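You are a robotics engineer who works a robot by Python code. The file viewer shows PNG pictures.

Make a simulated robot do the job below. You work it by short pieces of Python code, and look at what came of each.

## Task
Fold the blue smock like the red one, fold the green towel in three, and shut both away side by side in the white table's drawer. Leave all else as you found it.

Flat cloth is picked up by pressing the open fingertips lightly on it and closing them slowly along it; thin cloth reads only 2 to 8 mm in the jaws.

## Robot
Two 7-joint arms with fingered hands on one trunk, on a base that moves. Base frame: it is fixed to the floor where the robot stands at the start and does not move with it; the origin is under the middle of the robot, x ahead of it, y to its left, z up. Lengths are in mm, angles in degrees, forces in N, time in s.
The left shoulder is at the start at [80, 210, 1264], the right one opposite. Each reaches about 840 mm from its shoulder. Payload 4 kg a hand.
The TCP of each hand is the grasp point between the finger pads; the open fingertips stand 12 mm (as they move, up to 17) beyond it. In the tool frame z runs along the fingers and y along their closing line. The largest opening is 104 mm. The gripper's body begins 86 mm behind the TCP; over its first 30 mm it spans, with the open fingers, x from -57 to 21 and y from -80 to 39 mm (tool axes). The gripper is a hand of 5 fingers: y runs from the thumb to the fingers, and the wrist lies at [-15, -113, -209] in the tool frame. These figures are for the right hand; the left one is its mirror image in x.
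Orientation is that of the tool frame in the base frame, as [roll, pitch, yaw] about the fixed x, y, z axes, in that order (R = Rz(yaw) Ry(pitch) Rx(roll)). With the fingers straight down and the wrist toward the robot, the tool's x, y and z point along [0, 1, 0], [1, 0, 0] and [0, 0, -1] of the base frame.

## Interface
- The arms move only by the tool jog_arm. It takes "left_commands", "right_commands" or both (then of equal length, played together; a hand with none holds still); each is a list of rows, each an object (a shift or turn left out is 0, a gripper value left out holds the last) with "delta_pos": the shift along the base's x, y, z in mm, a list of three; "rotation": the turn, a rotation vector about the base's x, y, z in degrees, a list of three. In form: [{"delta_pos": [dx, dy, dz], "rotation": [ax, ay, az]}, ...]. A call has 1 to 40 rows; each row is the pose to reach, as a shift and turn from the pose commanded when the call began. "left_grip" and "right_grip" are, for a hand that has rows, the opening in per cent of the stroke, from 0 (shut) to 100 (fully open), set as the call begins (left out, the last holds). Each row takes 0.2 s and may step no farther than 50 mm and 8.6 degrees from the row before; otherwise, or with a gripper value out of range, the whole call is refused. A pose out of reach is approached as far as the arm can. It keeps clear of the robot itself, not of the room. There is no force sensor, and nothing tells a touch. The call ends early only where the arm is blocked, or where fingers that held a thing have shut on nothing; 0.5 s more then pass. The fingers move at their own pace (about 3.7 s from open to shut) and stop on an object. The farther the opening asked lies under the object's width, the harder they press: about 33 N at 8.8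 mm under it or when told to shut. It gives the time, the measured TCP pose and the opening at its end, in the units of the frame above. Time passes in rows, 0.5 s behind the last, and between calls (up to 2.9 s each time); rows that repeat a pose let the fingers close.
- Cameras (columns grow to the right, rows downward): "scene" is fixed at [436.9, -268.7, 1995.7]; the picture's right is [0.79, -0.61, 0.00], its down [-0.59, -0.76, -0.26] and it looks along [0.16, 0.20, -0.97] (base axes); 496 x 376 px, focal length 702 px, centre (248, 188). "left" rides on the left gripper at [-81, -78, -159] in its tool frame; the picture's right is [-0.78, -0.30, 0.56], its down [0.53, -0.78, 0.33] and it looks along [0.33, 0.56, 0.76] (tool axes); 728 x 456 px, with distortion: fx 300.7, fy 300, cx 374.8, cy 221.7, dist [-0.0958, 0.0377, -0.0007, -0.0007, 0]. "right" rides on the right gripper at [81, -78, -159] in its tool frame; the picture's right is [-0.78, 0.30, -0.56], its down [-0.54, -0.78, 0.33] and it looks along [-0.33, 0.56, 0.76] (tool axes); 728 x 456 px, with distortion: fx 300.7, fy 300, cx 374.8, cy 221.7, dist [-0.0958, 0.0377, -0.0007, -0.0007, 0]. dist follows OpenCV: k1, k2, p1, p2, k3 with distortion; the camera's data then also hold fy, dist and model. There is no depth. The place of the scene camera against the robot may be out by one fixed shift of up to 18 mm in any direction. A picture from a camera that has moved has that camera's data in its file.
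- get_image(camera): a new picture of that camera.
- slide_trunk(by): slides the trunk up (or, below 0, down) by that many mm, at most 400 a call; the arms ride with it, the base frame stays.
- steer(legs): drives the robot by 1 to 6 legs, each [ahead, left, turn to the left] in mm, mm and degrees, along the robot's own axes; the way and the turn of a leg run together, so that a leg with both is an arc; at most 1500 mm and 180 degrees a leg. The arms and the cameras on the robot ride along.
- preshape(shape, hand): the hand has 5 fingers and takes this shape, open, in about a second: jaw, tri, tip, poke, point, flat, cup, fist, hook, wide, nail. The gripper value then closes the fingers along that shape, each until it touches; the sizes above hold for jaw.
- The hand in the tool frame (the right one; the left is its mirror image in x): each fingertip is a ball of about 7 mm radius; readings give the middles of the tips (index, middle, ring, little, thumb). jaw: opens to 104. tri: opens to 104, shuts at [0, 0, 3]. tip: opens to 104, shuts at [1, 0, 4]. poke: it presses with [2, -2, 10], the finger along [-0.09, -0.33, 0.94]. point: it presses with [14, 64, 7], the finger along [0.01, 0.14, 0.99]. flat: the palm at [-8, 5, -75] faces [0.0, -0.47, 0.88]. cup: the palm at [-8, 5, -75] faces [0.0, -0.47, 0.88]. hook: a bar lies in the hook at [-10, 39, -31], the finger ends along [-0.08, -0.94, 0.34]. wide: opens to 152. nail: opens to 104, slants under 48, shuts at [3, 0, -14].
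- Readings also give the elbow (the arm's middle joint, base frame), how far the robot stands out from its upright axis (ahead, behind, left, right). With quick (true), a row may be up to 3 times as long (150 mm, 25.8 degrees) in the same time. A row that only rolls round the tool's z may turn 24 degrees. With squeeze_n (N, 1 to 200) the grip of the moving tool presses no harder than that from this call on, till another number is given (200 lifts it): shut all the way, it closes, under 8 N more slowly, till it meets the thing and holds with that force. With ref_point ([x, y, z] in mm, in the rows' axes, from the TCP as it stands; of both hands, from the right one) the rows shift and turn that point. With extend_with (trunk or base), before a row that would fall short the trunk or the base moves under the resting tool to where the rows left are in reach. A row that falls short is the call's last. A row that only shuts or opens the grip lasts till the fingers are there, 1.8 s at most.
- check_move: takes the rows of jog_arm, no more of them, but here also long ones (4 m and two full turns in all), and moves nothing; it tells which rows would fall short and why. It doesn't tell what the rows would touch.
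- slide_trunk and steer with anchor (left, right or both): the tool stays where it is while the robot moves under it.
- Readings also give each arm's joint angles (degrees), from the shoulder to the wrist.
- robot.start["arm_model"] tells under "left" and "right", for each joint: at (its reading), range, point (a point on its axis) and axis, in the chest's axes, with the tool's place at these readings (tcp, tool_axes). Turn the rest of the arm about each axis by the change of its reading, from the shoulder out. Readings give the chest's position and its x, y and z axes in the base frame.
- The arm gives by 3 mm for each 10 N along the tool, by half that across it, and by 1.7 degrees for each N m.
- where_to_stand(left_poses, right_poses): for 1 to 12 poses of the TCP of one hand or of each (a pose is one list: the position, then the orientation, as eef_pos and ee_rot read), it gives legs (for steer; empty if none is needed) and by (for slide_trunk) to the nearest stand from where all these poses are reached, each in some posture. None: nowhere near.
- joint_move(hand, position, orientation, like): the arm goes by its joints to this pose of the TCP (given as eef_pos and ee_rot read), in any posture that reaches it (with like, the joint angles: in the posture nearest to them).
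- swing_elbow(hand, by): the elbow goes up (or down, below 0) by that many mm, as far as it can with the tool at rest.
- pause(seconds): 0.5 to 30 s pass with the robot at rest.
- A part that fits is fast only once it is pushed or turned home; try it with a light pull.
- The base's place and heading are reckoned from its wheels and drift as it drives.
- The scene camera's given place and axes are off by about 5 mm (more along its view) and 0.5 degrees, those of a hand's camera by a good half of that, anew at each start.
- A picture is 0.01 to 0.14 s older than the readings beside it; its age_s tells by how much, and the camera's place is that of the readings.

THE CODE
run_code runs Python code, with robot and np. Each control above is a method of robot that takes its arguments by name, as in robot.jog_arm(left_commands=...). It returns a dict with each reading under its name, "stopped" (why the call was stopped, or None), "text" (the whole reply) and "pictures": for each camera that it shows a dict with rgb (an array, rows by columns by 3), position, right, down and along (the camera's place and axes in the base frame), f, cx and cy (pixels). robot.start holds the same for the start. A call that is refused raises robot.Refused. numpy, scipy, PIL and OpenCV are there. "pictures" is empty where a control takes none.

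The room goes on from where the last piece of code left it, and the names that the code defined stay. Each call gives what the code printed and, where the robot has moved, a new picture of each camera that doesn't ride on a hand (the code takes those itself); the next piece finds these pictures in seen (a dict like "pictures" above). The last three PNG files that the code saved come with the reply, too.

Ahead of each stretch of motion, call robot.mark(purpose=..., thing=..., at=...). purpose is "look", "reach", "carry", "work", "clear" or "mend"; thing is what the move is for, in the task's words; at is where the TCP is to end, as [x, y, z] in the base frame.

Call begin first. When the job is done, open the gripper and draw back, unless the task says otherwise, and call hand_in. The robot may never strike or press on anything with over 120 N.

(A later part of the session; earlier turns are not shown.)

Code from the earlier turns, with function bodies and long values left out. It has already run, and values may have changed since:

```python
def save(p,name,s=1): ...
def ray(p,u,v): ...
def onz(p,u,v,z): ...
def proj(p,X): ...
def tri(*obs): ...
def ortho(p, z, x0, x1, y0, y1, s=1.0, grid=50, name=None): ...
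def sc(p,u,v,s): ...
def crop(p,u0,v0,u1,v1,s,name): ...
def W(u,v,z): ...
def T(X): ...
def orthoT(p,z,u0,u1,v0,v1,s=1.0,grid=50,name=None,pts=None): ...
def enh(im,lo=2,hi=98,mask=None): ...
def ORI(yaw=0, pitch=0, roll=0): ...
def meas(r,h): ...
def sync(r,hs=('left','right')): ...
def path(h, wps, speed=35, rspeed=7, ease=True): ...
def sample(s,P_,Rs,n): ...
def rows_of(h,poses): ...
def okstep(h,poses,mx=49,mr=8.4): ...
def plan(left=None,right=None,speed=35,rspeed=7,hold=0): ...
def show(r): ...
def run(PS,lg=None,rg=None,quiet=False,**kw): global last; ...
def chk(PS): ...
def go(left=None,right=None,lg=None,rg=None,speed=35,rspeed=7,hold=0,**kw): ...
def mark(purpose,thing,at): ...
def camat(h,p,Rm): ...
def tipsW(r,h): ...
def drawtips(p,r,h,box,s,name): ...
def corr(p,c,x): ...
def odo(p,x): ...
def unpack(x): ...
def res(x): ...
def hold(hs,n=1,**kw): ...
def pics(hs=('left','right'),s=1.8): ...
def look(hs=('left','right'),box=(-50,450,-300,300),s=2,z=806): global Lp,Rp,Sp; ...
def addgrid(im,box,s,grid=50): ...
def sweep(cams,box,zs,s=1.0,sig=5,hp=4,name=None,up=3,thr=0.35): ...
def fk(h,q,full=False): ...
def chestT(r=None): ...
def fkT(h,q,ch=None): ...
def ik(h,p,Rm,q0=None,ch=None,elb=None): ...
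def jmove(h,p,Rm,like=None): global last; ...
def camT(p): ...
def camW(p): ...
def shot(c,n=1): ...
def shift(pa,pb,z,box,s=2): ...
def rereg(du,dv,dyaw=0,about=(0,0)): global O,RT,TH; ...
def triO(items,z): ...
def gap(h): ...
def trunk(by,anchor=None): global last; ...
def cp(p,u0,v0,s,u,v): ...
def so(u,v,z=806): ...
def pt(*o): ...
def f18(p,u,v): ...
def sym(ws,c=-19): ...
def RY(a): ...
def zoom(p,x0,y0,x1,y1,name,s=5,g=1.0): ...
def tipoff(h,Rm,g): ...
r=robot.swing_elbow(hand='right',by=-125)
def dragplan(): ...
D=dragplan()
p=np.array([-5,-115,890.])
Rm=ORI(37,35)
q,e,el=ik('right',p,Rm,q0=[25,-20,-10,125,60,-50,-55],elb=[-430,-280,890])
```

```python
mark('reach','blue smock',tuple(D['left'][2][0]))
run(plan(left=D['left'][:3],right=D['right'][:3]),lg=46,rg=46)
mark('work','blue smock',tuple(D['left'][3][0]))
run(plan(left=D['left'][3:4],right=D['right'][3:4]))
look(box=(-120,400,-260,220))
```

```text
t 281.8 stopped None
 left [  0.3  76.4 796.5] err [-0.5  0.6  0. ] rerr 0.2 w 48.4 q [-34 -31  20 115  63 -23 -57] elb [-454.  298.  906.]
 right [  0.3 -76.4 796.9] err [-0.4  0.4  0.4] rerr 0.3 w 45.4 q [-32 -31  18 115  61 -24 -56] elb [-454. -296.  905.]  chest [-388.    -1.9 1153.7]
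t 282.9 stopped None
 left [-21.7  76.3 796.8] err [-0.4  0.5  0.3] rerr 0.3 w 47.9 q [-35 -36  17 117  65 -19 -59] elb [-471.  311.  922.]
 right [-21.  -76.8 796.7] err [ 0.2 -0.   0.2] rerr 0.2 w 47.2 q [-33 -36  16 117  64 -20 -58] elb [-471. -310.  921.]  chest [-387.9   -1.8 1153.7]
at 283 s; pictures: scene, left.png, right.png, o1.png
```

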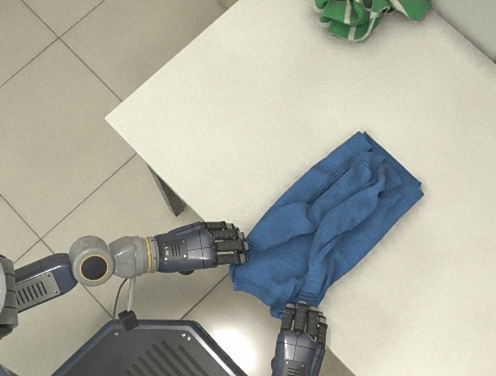

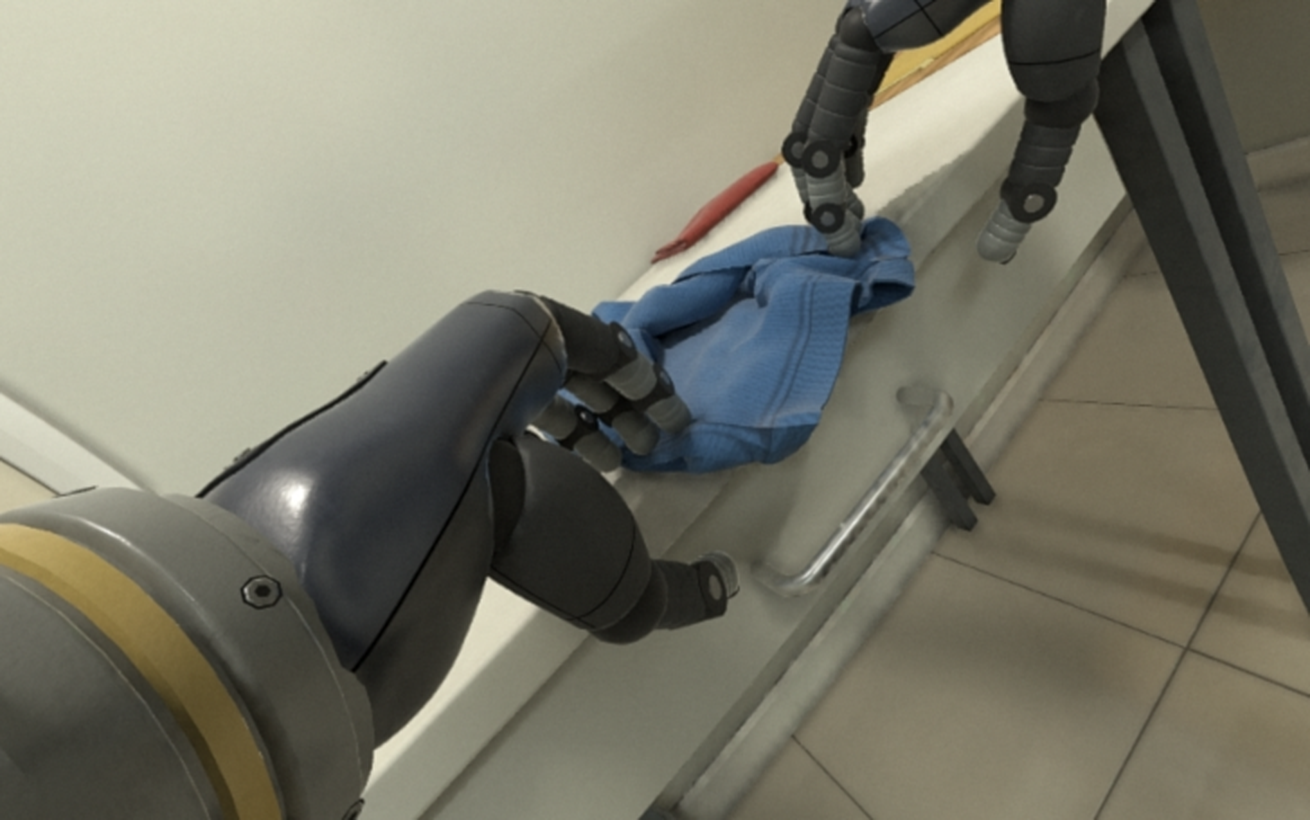

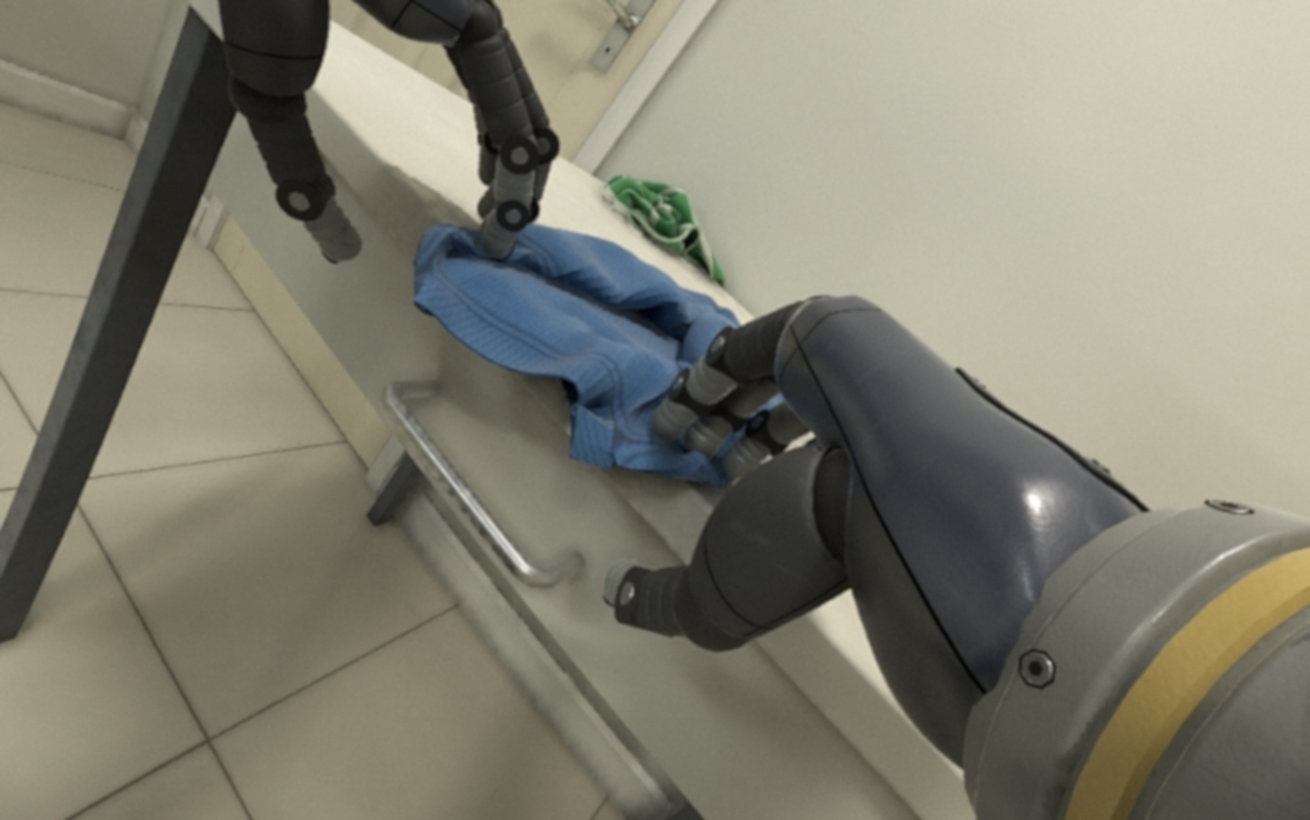

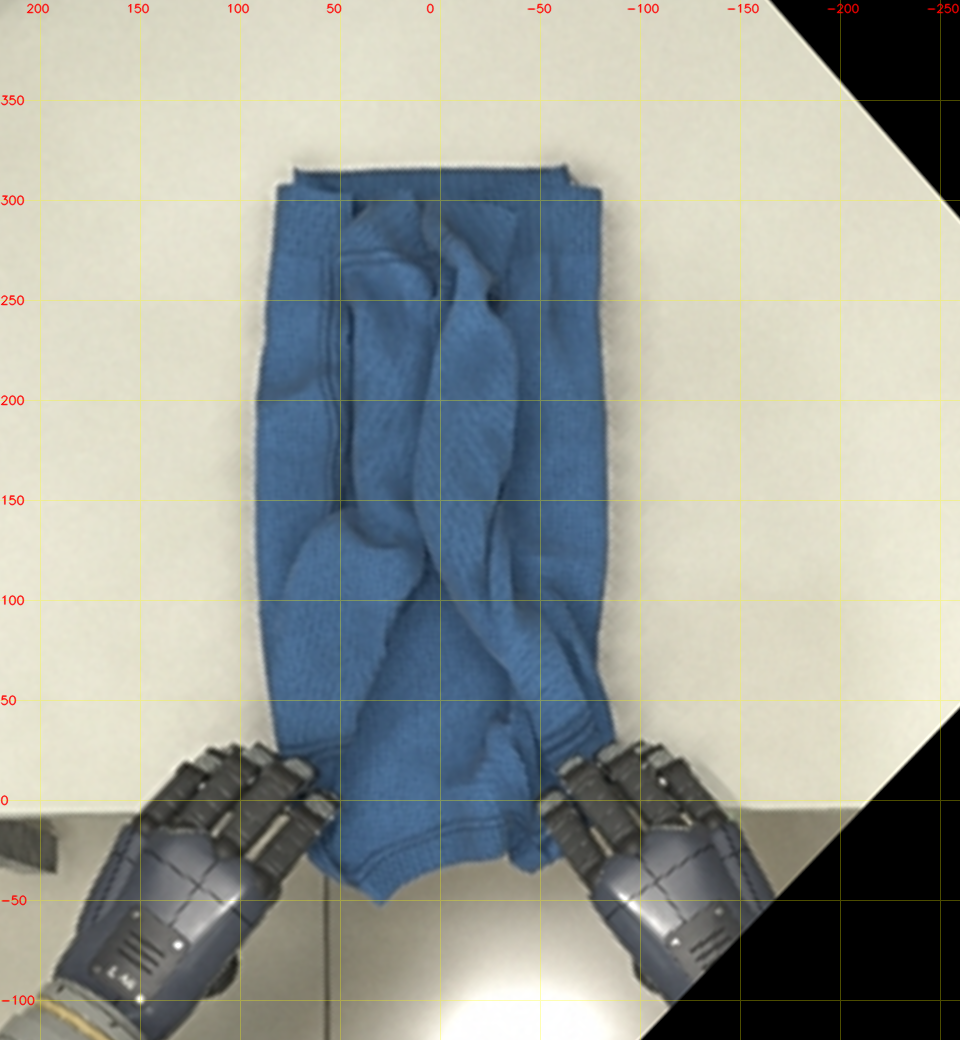

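```python
PS=plan(left=[((-27,68,802),ORI(-35,52),12),((-20,57,805),ORI(-35,65),10)],right=[((-27,-69,802),ORI(35,52),12),((-19,-58,805),ORI(35,65),10)])
k=chk(PS)
if 'every row is in reach' in k['text']:
    mark('reach','blue smock',(-20,57,805))
    run(PS)
    look(box=(-120,400,-260,220))
```

```text
5 rows: every row is in reach
left fingertips at the last pose, as now bent (base frame): [[532.0, -133.0, 830.0], [541.0, -119.0, 831.0], [545.0, -102.0, 832.0], [543.0, -85.0, 839.0], [511.0, -115.0, 773.0]]
right fingertips at the last pose, as now bent (base frame): [[542.0, -219.0, 831.0], [552.0, -231.0, 831.0], [562.0, -246.0, 833.0], [564.0, -265.0, 840.0], [525.0, -241.0, 775.0]]
t 284.5 stopped None
 left [-20.3  57.4 804.6] err [-0.3  0.4 -0.4] rerr 0.3 w 47.7 q [  -2  -32    0   94  136  -51 -141] elb [-484.  213.  909.]
 right [-18.6 -58.1 805.5] err [ 0.4 -0.1  0.5] rerr 0.3 w 47.4 q [   1  -32   -1   95  135  -51 -141] elb [-482. -209.  909.]  chest [-387.3   -1.8 1154. ]
at 285 s; pictures: scene, left.png, right.png, o1.png
```

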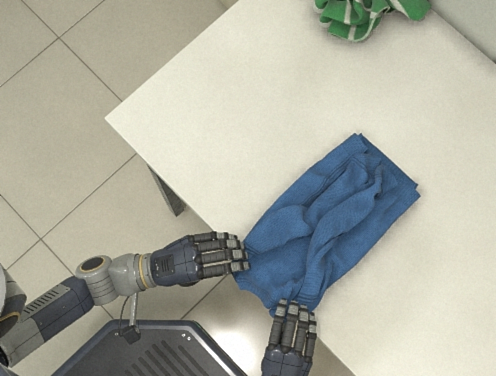

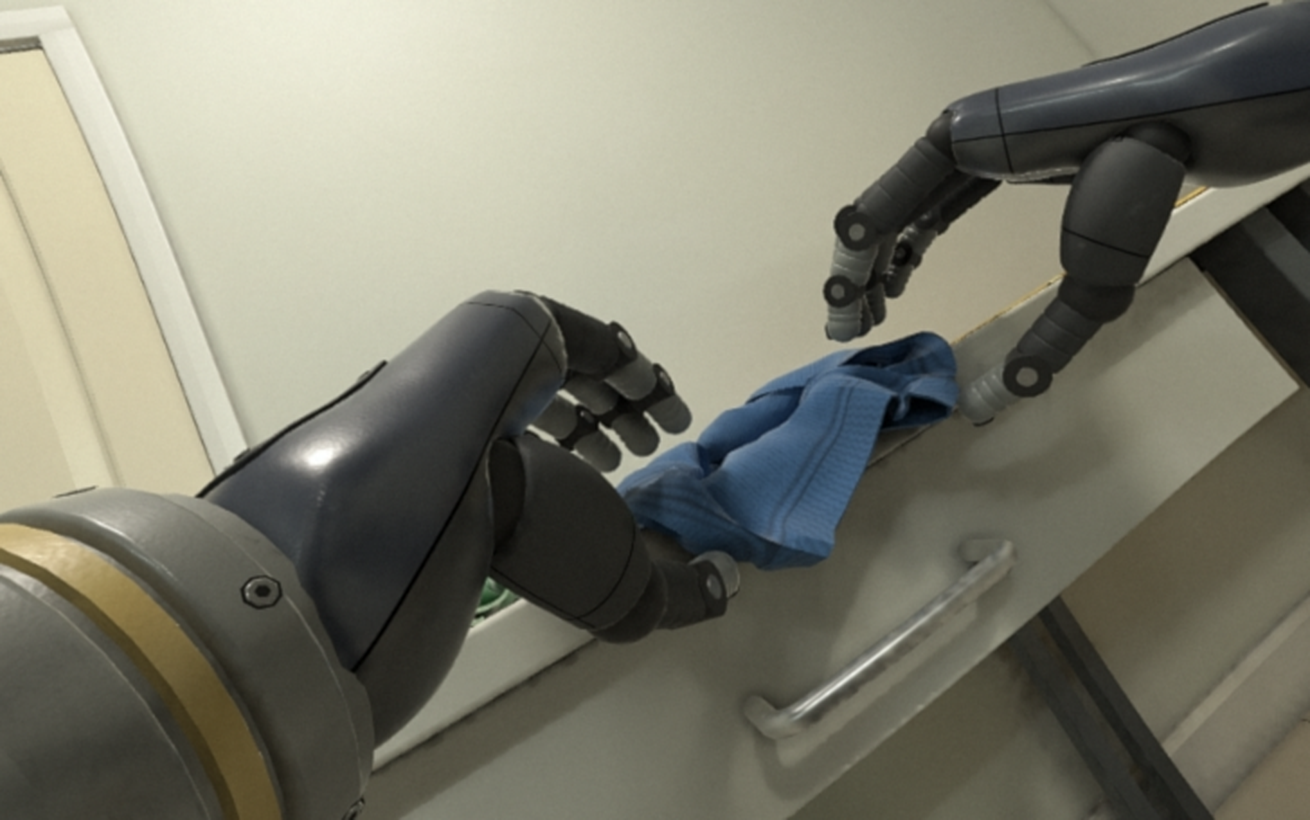

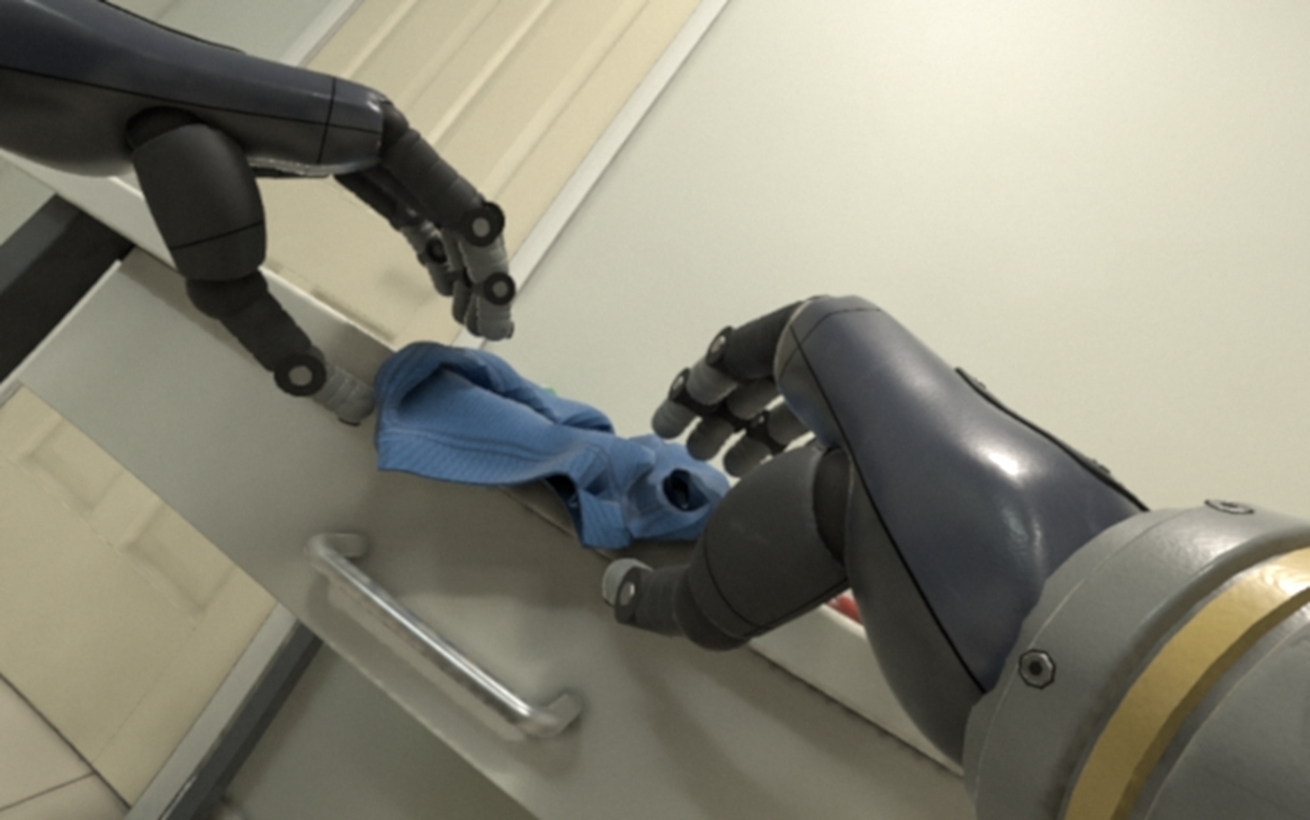

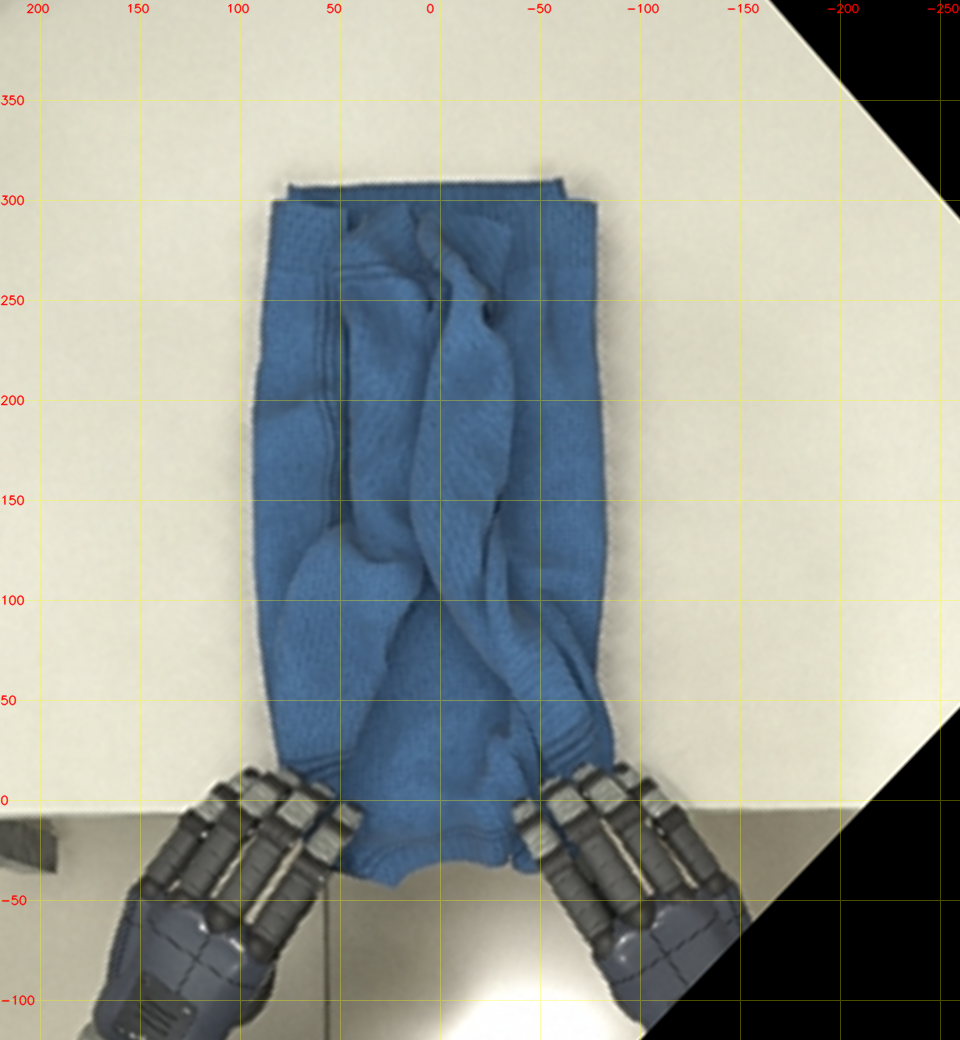

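```python
mark('work','blue smock',(-20,57,805))
hold(['left','right'],3,lg=0,rg=0,squeeze_n=7);print(gap('left'),gap('right'))
A=sym([(-2,59,870,35,52,18),(58,61,935,35,32),(135,62,958,37,15),(212,62,932,40,0),(260,62,885,42,-10),(277,62,843,42,-12,12)],2)
PS=plan(**A);k=chk(PS)
look(box=(-120,400,-260,220))
```

```text
t 287.8 stopped None
 left [-20.9  57.1 806.6] err [-0.9  0.1  1.6] rerr 0.3 w 0.0 q [  -2  -32    0   95  136  -51 -141] elb [-483.  213.  909.]
 right [-19.4 -58.2 807.8] err [-0.4 -0.2  2.8] rerr 0.5 w 0.0 q [   1  -32   -1   95  135  -51 -140] elb [-482. -210.  909.]  chest [-388.7   -1.8 1154. ]
16.6 11.6
18 rows: every row is in reach
left fingertips at the last pose, as now bent (base frame): [[814.0, -88.0, 837.0], [825.0, -75.0, 834.0], [833.0, -60.0, 840.0], [843.0, -50.0, 853.0], [805.0, -74.0, 840.0]]
right fingertips at the last pose, as now bent (base frame): [[826.0, -197.0, 837.0], [838.0, -210.0, 836.0], [850.0, -222.0, 842.0], [863.0, -230.0, 854.0], [823.0, -211.0, 840.0]]
at 288 s; pictures: scene, left.png, right.png, o1.png
```

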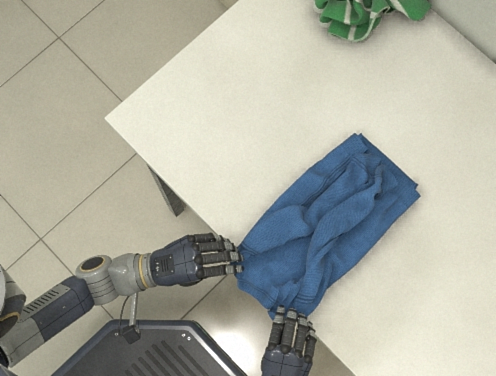

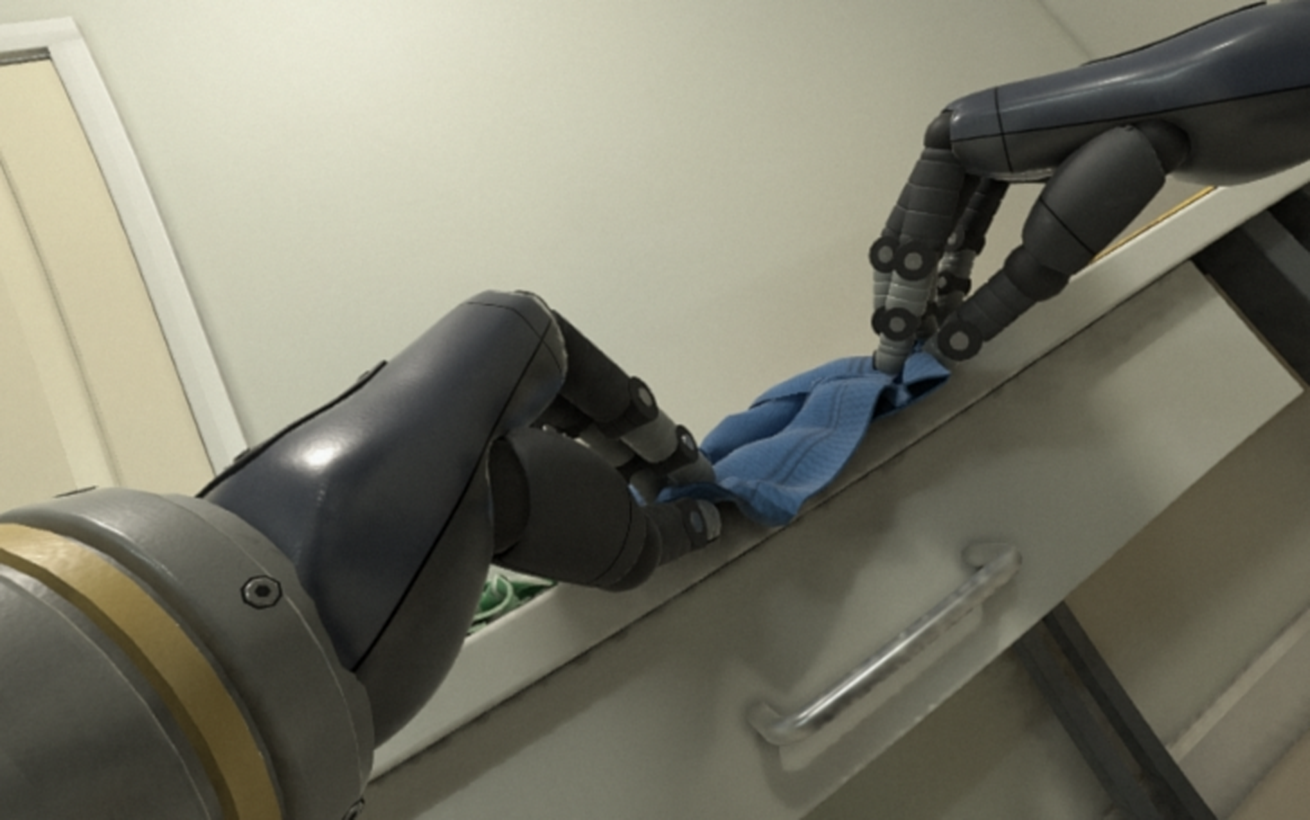

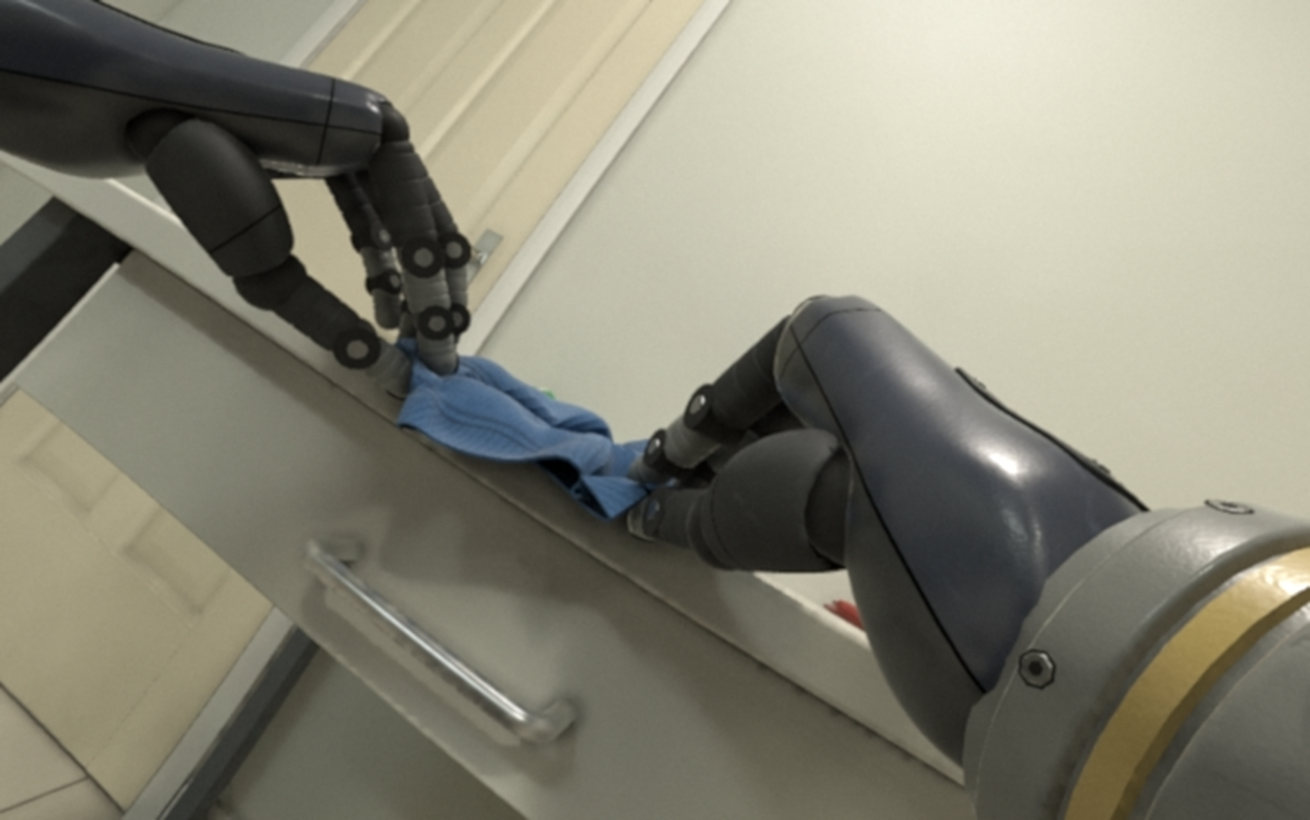

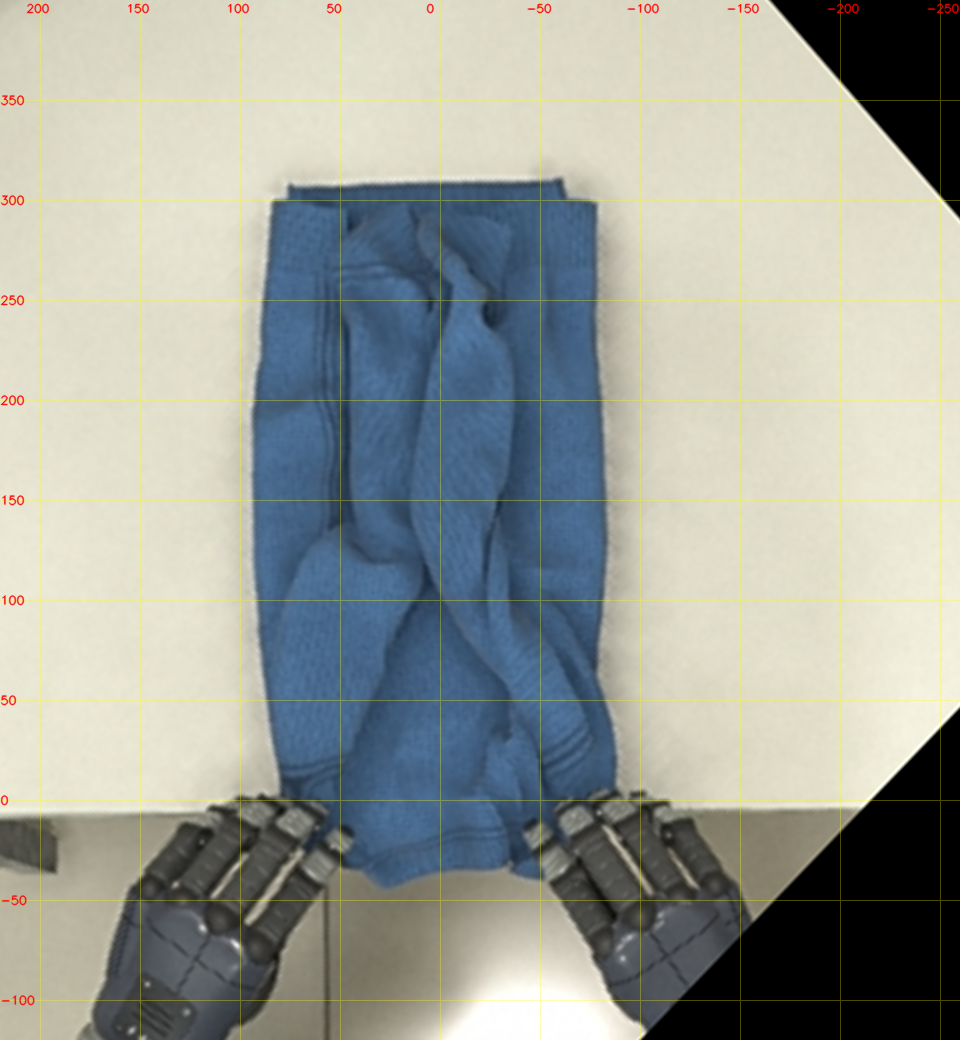

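```python
A=sym([(-2,59,870,35,52,18),(58,62,935,35,32),(135,63,958,37,15)],1)
mark('work','blue smock',(277,64,843))
run(plan(**A));print(gap('left'),gap('right'))
look(box=(-120,400,-260,220))
```

```text
t 290.6 stopped None
 left [133.6  64.1 957.3] err [-1.4  0.1 -0.7] rerr 0.4 w 0.0 q [-25  34  24 108  16 -95 -30] elb [-174.  137.  895.]
 right [134.5 -62.4 958.9] err [-0.5 -0.4  0.9] rerr 0.1 w 0.0 q [-22  34  19 108  17 -95 -27] elb [-171. -149.  894.]  chest [-386.5   -1.8 1154.2]
14.0 11.2
at 291 s; pictures: scene, left.png, right.png, o1.png
```

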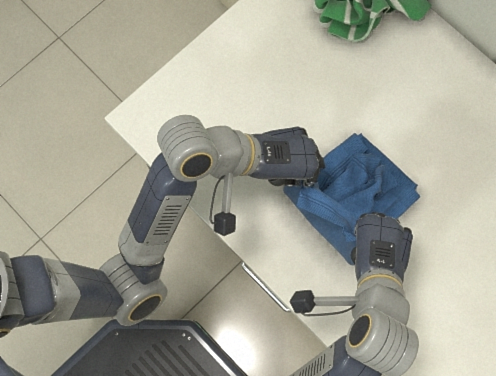

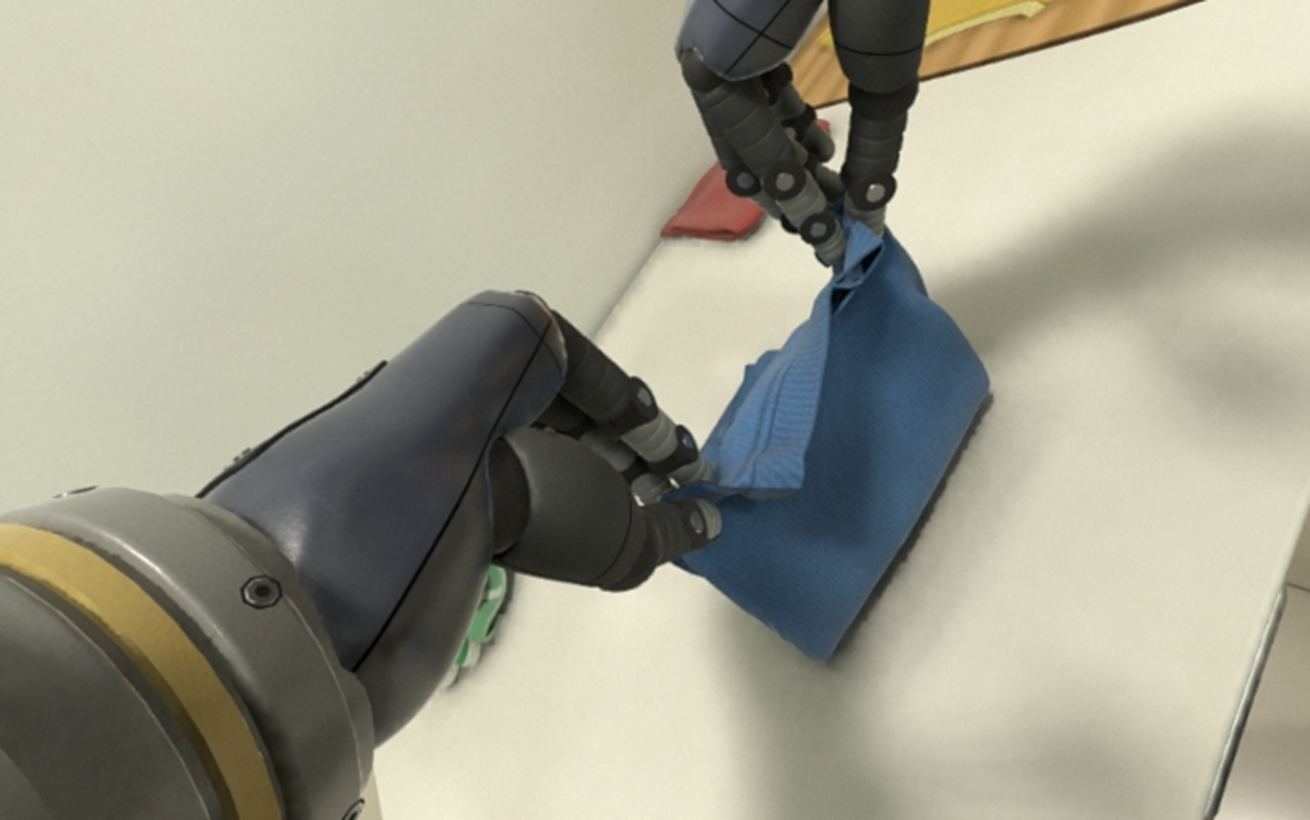

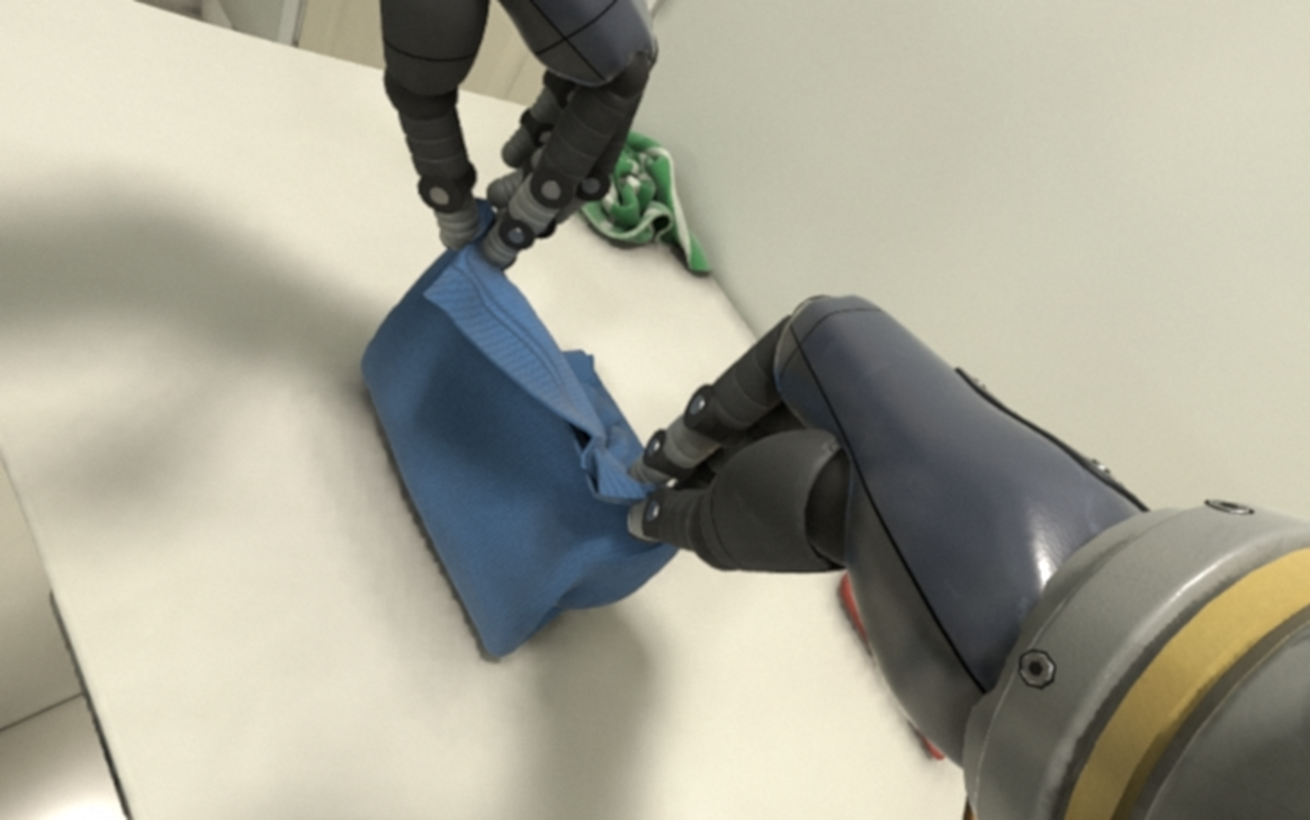

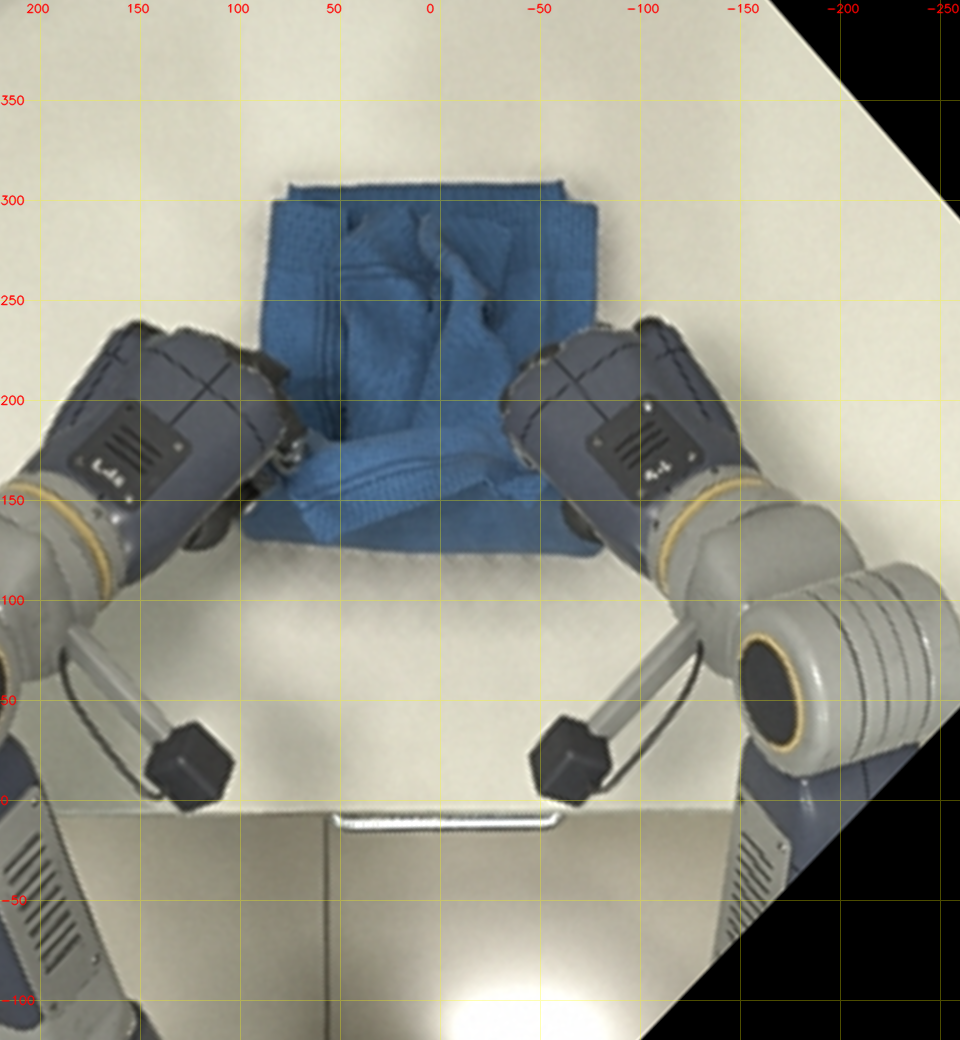

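```python
A=sym([(212,63,932,40,0),(260,64,885,42,-10),(277,64,843,42,-12,12)],1)
A['right']=[((w[0][0]+d,)+tuple(w[0][1:]),)+tuple(w[1:]) for w,d in zip(A['right'],(3,5,6))]
run(plan(**A));print(gap('left'),gap('right'))
look(box=(-20,400,-220,220))
```

```text
t 293.2 stopped None
 left [277.   65.  841.6] err [ 0.   0.  -1.4] rerr 0.4 w 0.0 q [-14  63  14  38   3 -80 -37] elb [ -59.  144. 1001.]
 right [284.3 -62.8 842.3] err [ 1.3  0.2 -0.7] rerr 0.4 w 0.0 q [-12  65  11  34   5 -78 -36] elb [ -51. -150. 1008.]  chest [-383.9   -1.8 1153.6]
13.4 11.2
at 293 s; pictures: scene, left.png, right.png, o1.png
```

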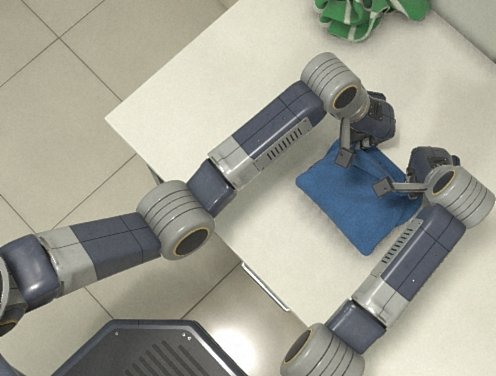

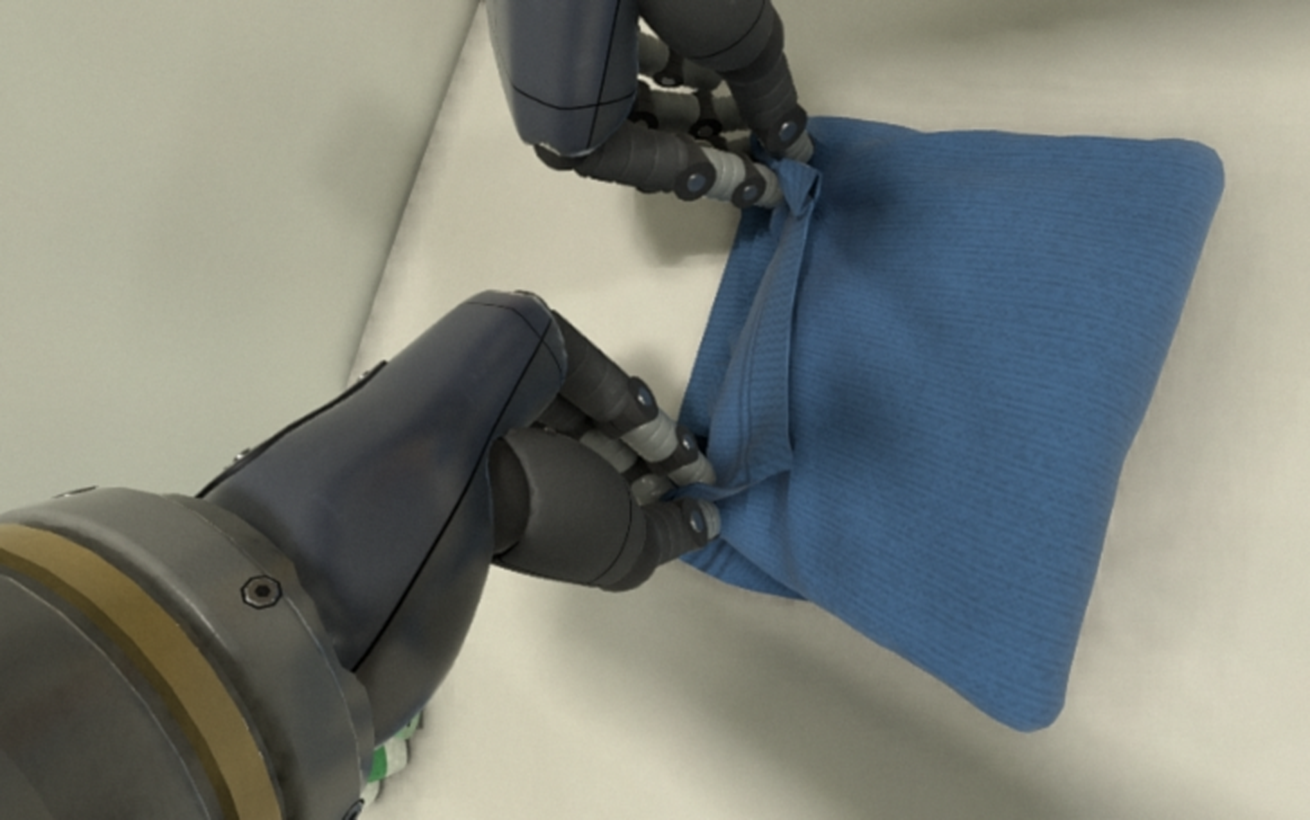

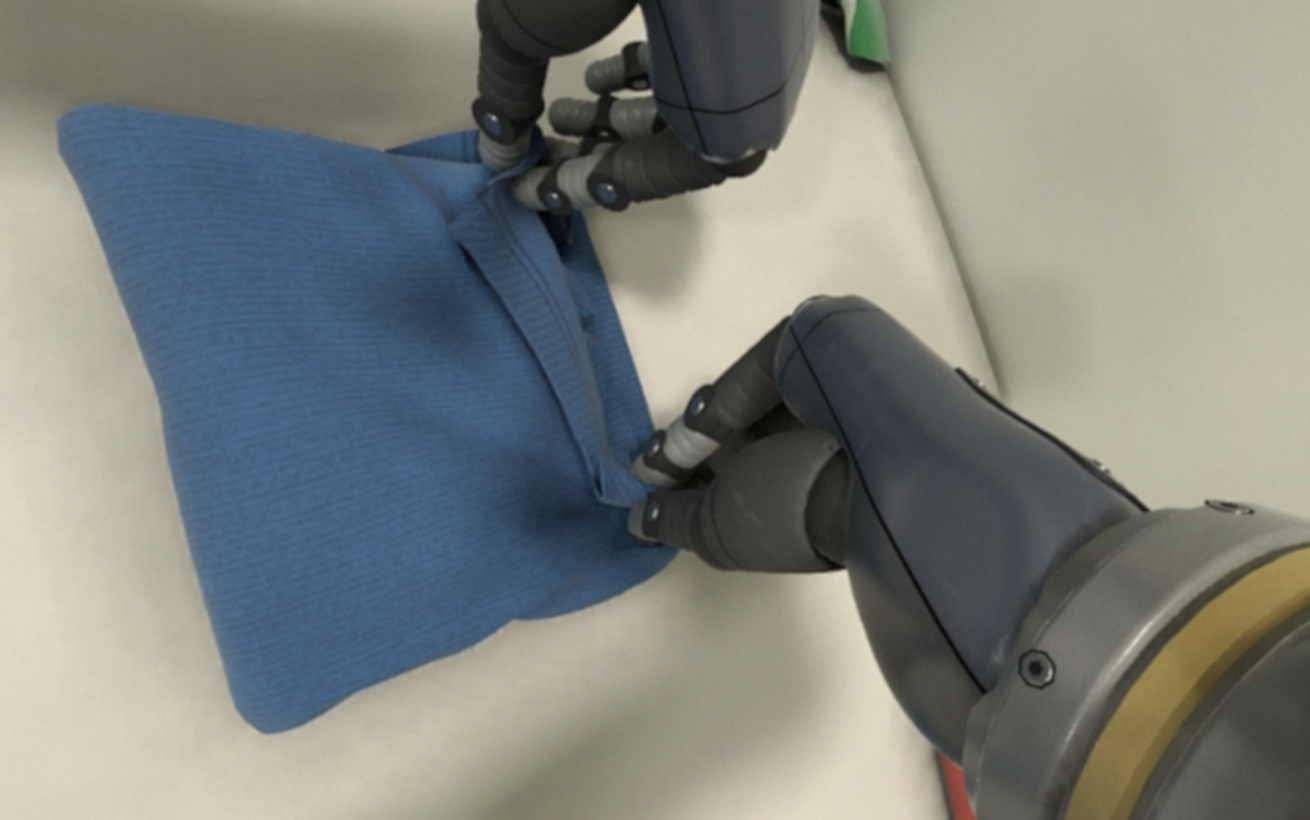

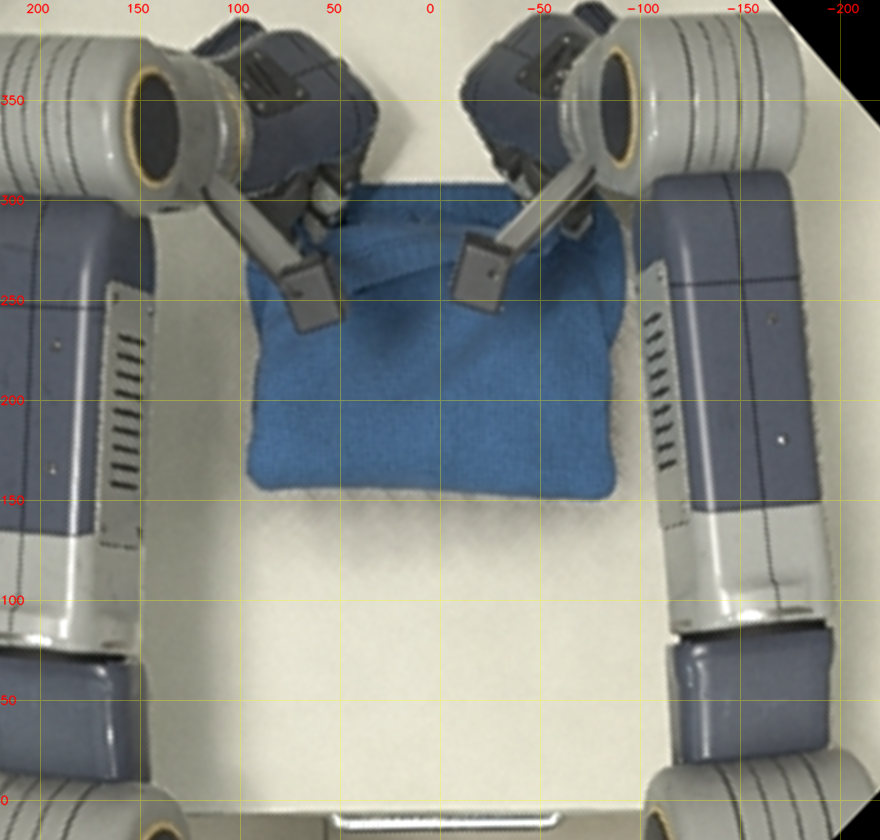

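```python
A=dict(left=[((282,65,838),ORI(-41,-9),3),((308,58,835),ORI(-38,0),7),((305,64,880),ORI(-38,4),16),((250,130,915),ORI(-35,5))],
       right=[((288,-58,838),ORI(41,-9),3),((314,-50,835),ORI(38,0),7),((308,-60,880),ORI(38,4),16),((235,-135,905),ORI(20,3))])
PS=plan(**A);k=chk(PS)
if 'every row is in reach' in k['text']:
    mark('clear','blue smock',(250,130,915))
    run(PS,lg=22,rg=22)
look(box=(50,400,-200,200),s=2.6,z=820)
```

```text
13 rows: every row is in reach
left fingertips at the last pose, as now bent (base frame): [[781.0, -26.0, 910.0], [788.0, -10.0, 909.0], [794.0, 5.0, 914.0], [802.0, 17.0, 926.0], [771.0, -15.0, 909.0]]
right fingertips at the last pose, as now bent (base frame): [[797.0, -275.0, 900.0], [802.0, -292.0, 899.0], [806.0, -308.0, 904.0], [814.0, -322.0, 917.0], [788.0, -288.0, 900.0]]
t 296.2 stopped None
 left [249.7 130.1 913.6] err [-0.3  0.1 -1.4] rerr 0.2 w 22.8 q [-12  50  22  73  11 -88 -40] elb [-97. 158. 948.]
 right [ 234.7 -135.   904.4] err [-0.3 -0.  -0.6] rerr 0.5 w 23.8 q [-14  44  18  81   2 -86 -22] elb [-118. -157.  927.]  chest [-385.3   -1.7 1154.4]
at 296 s; pictures: scene, left.png, right.png, o1.png
```

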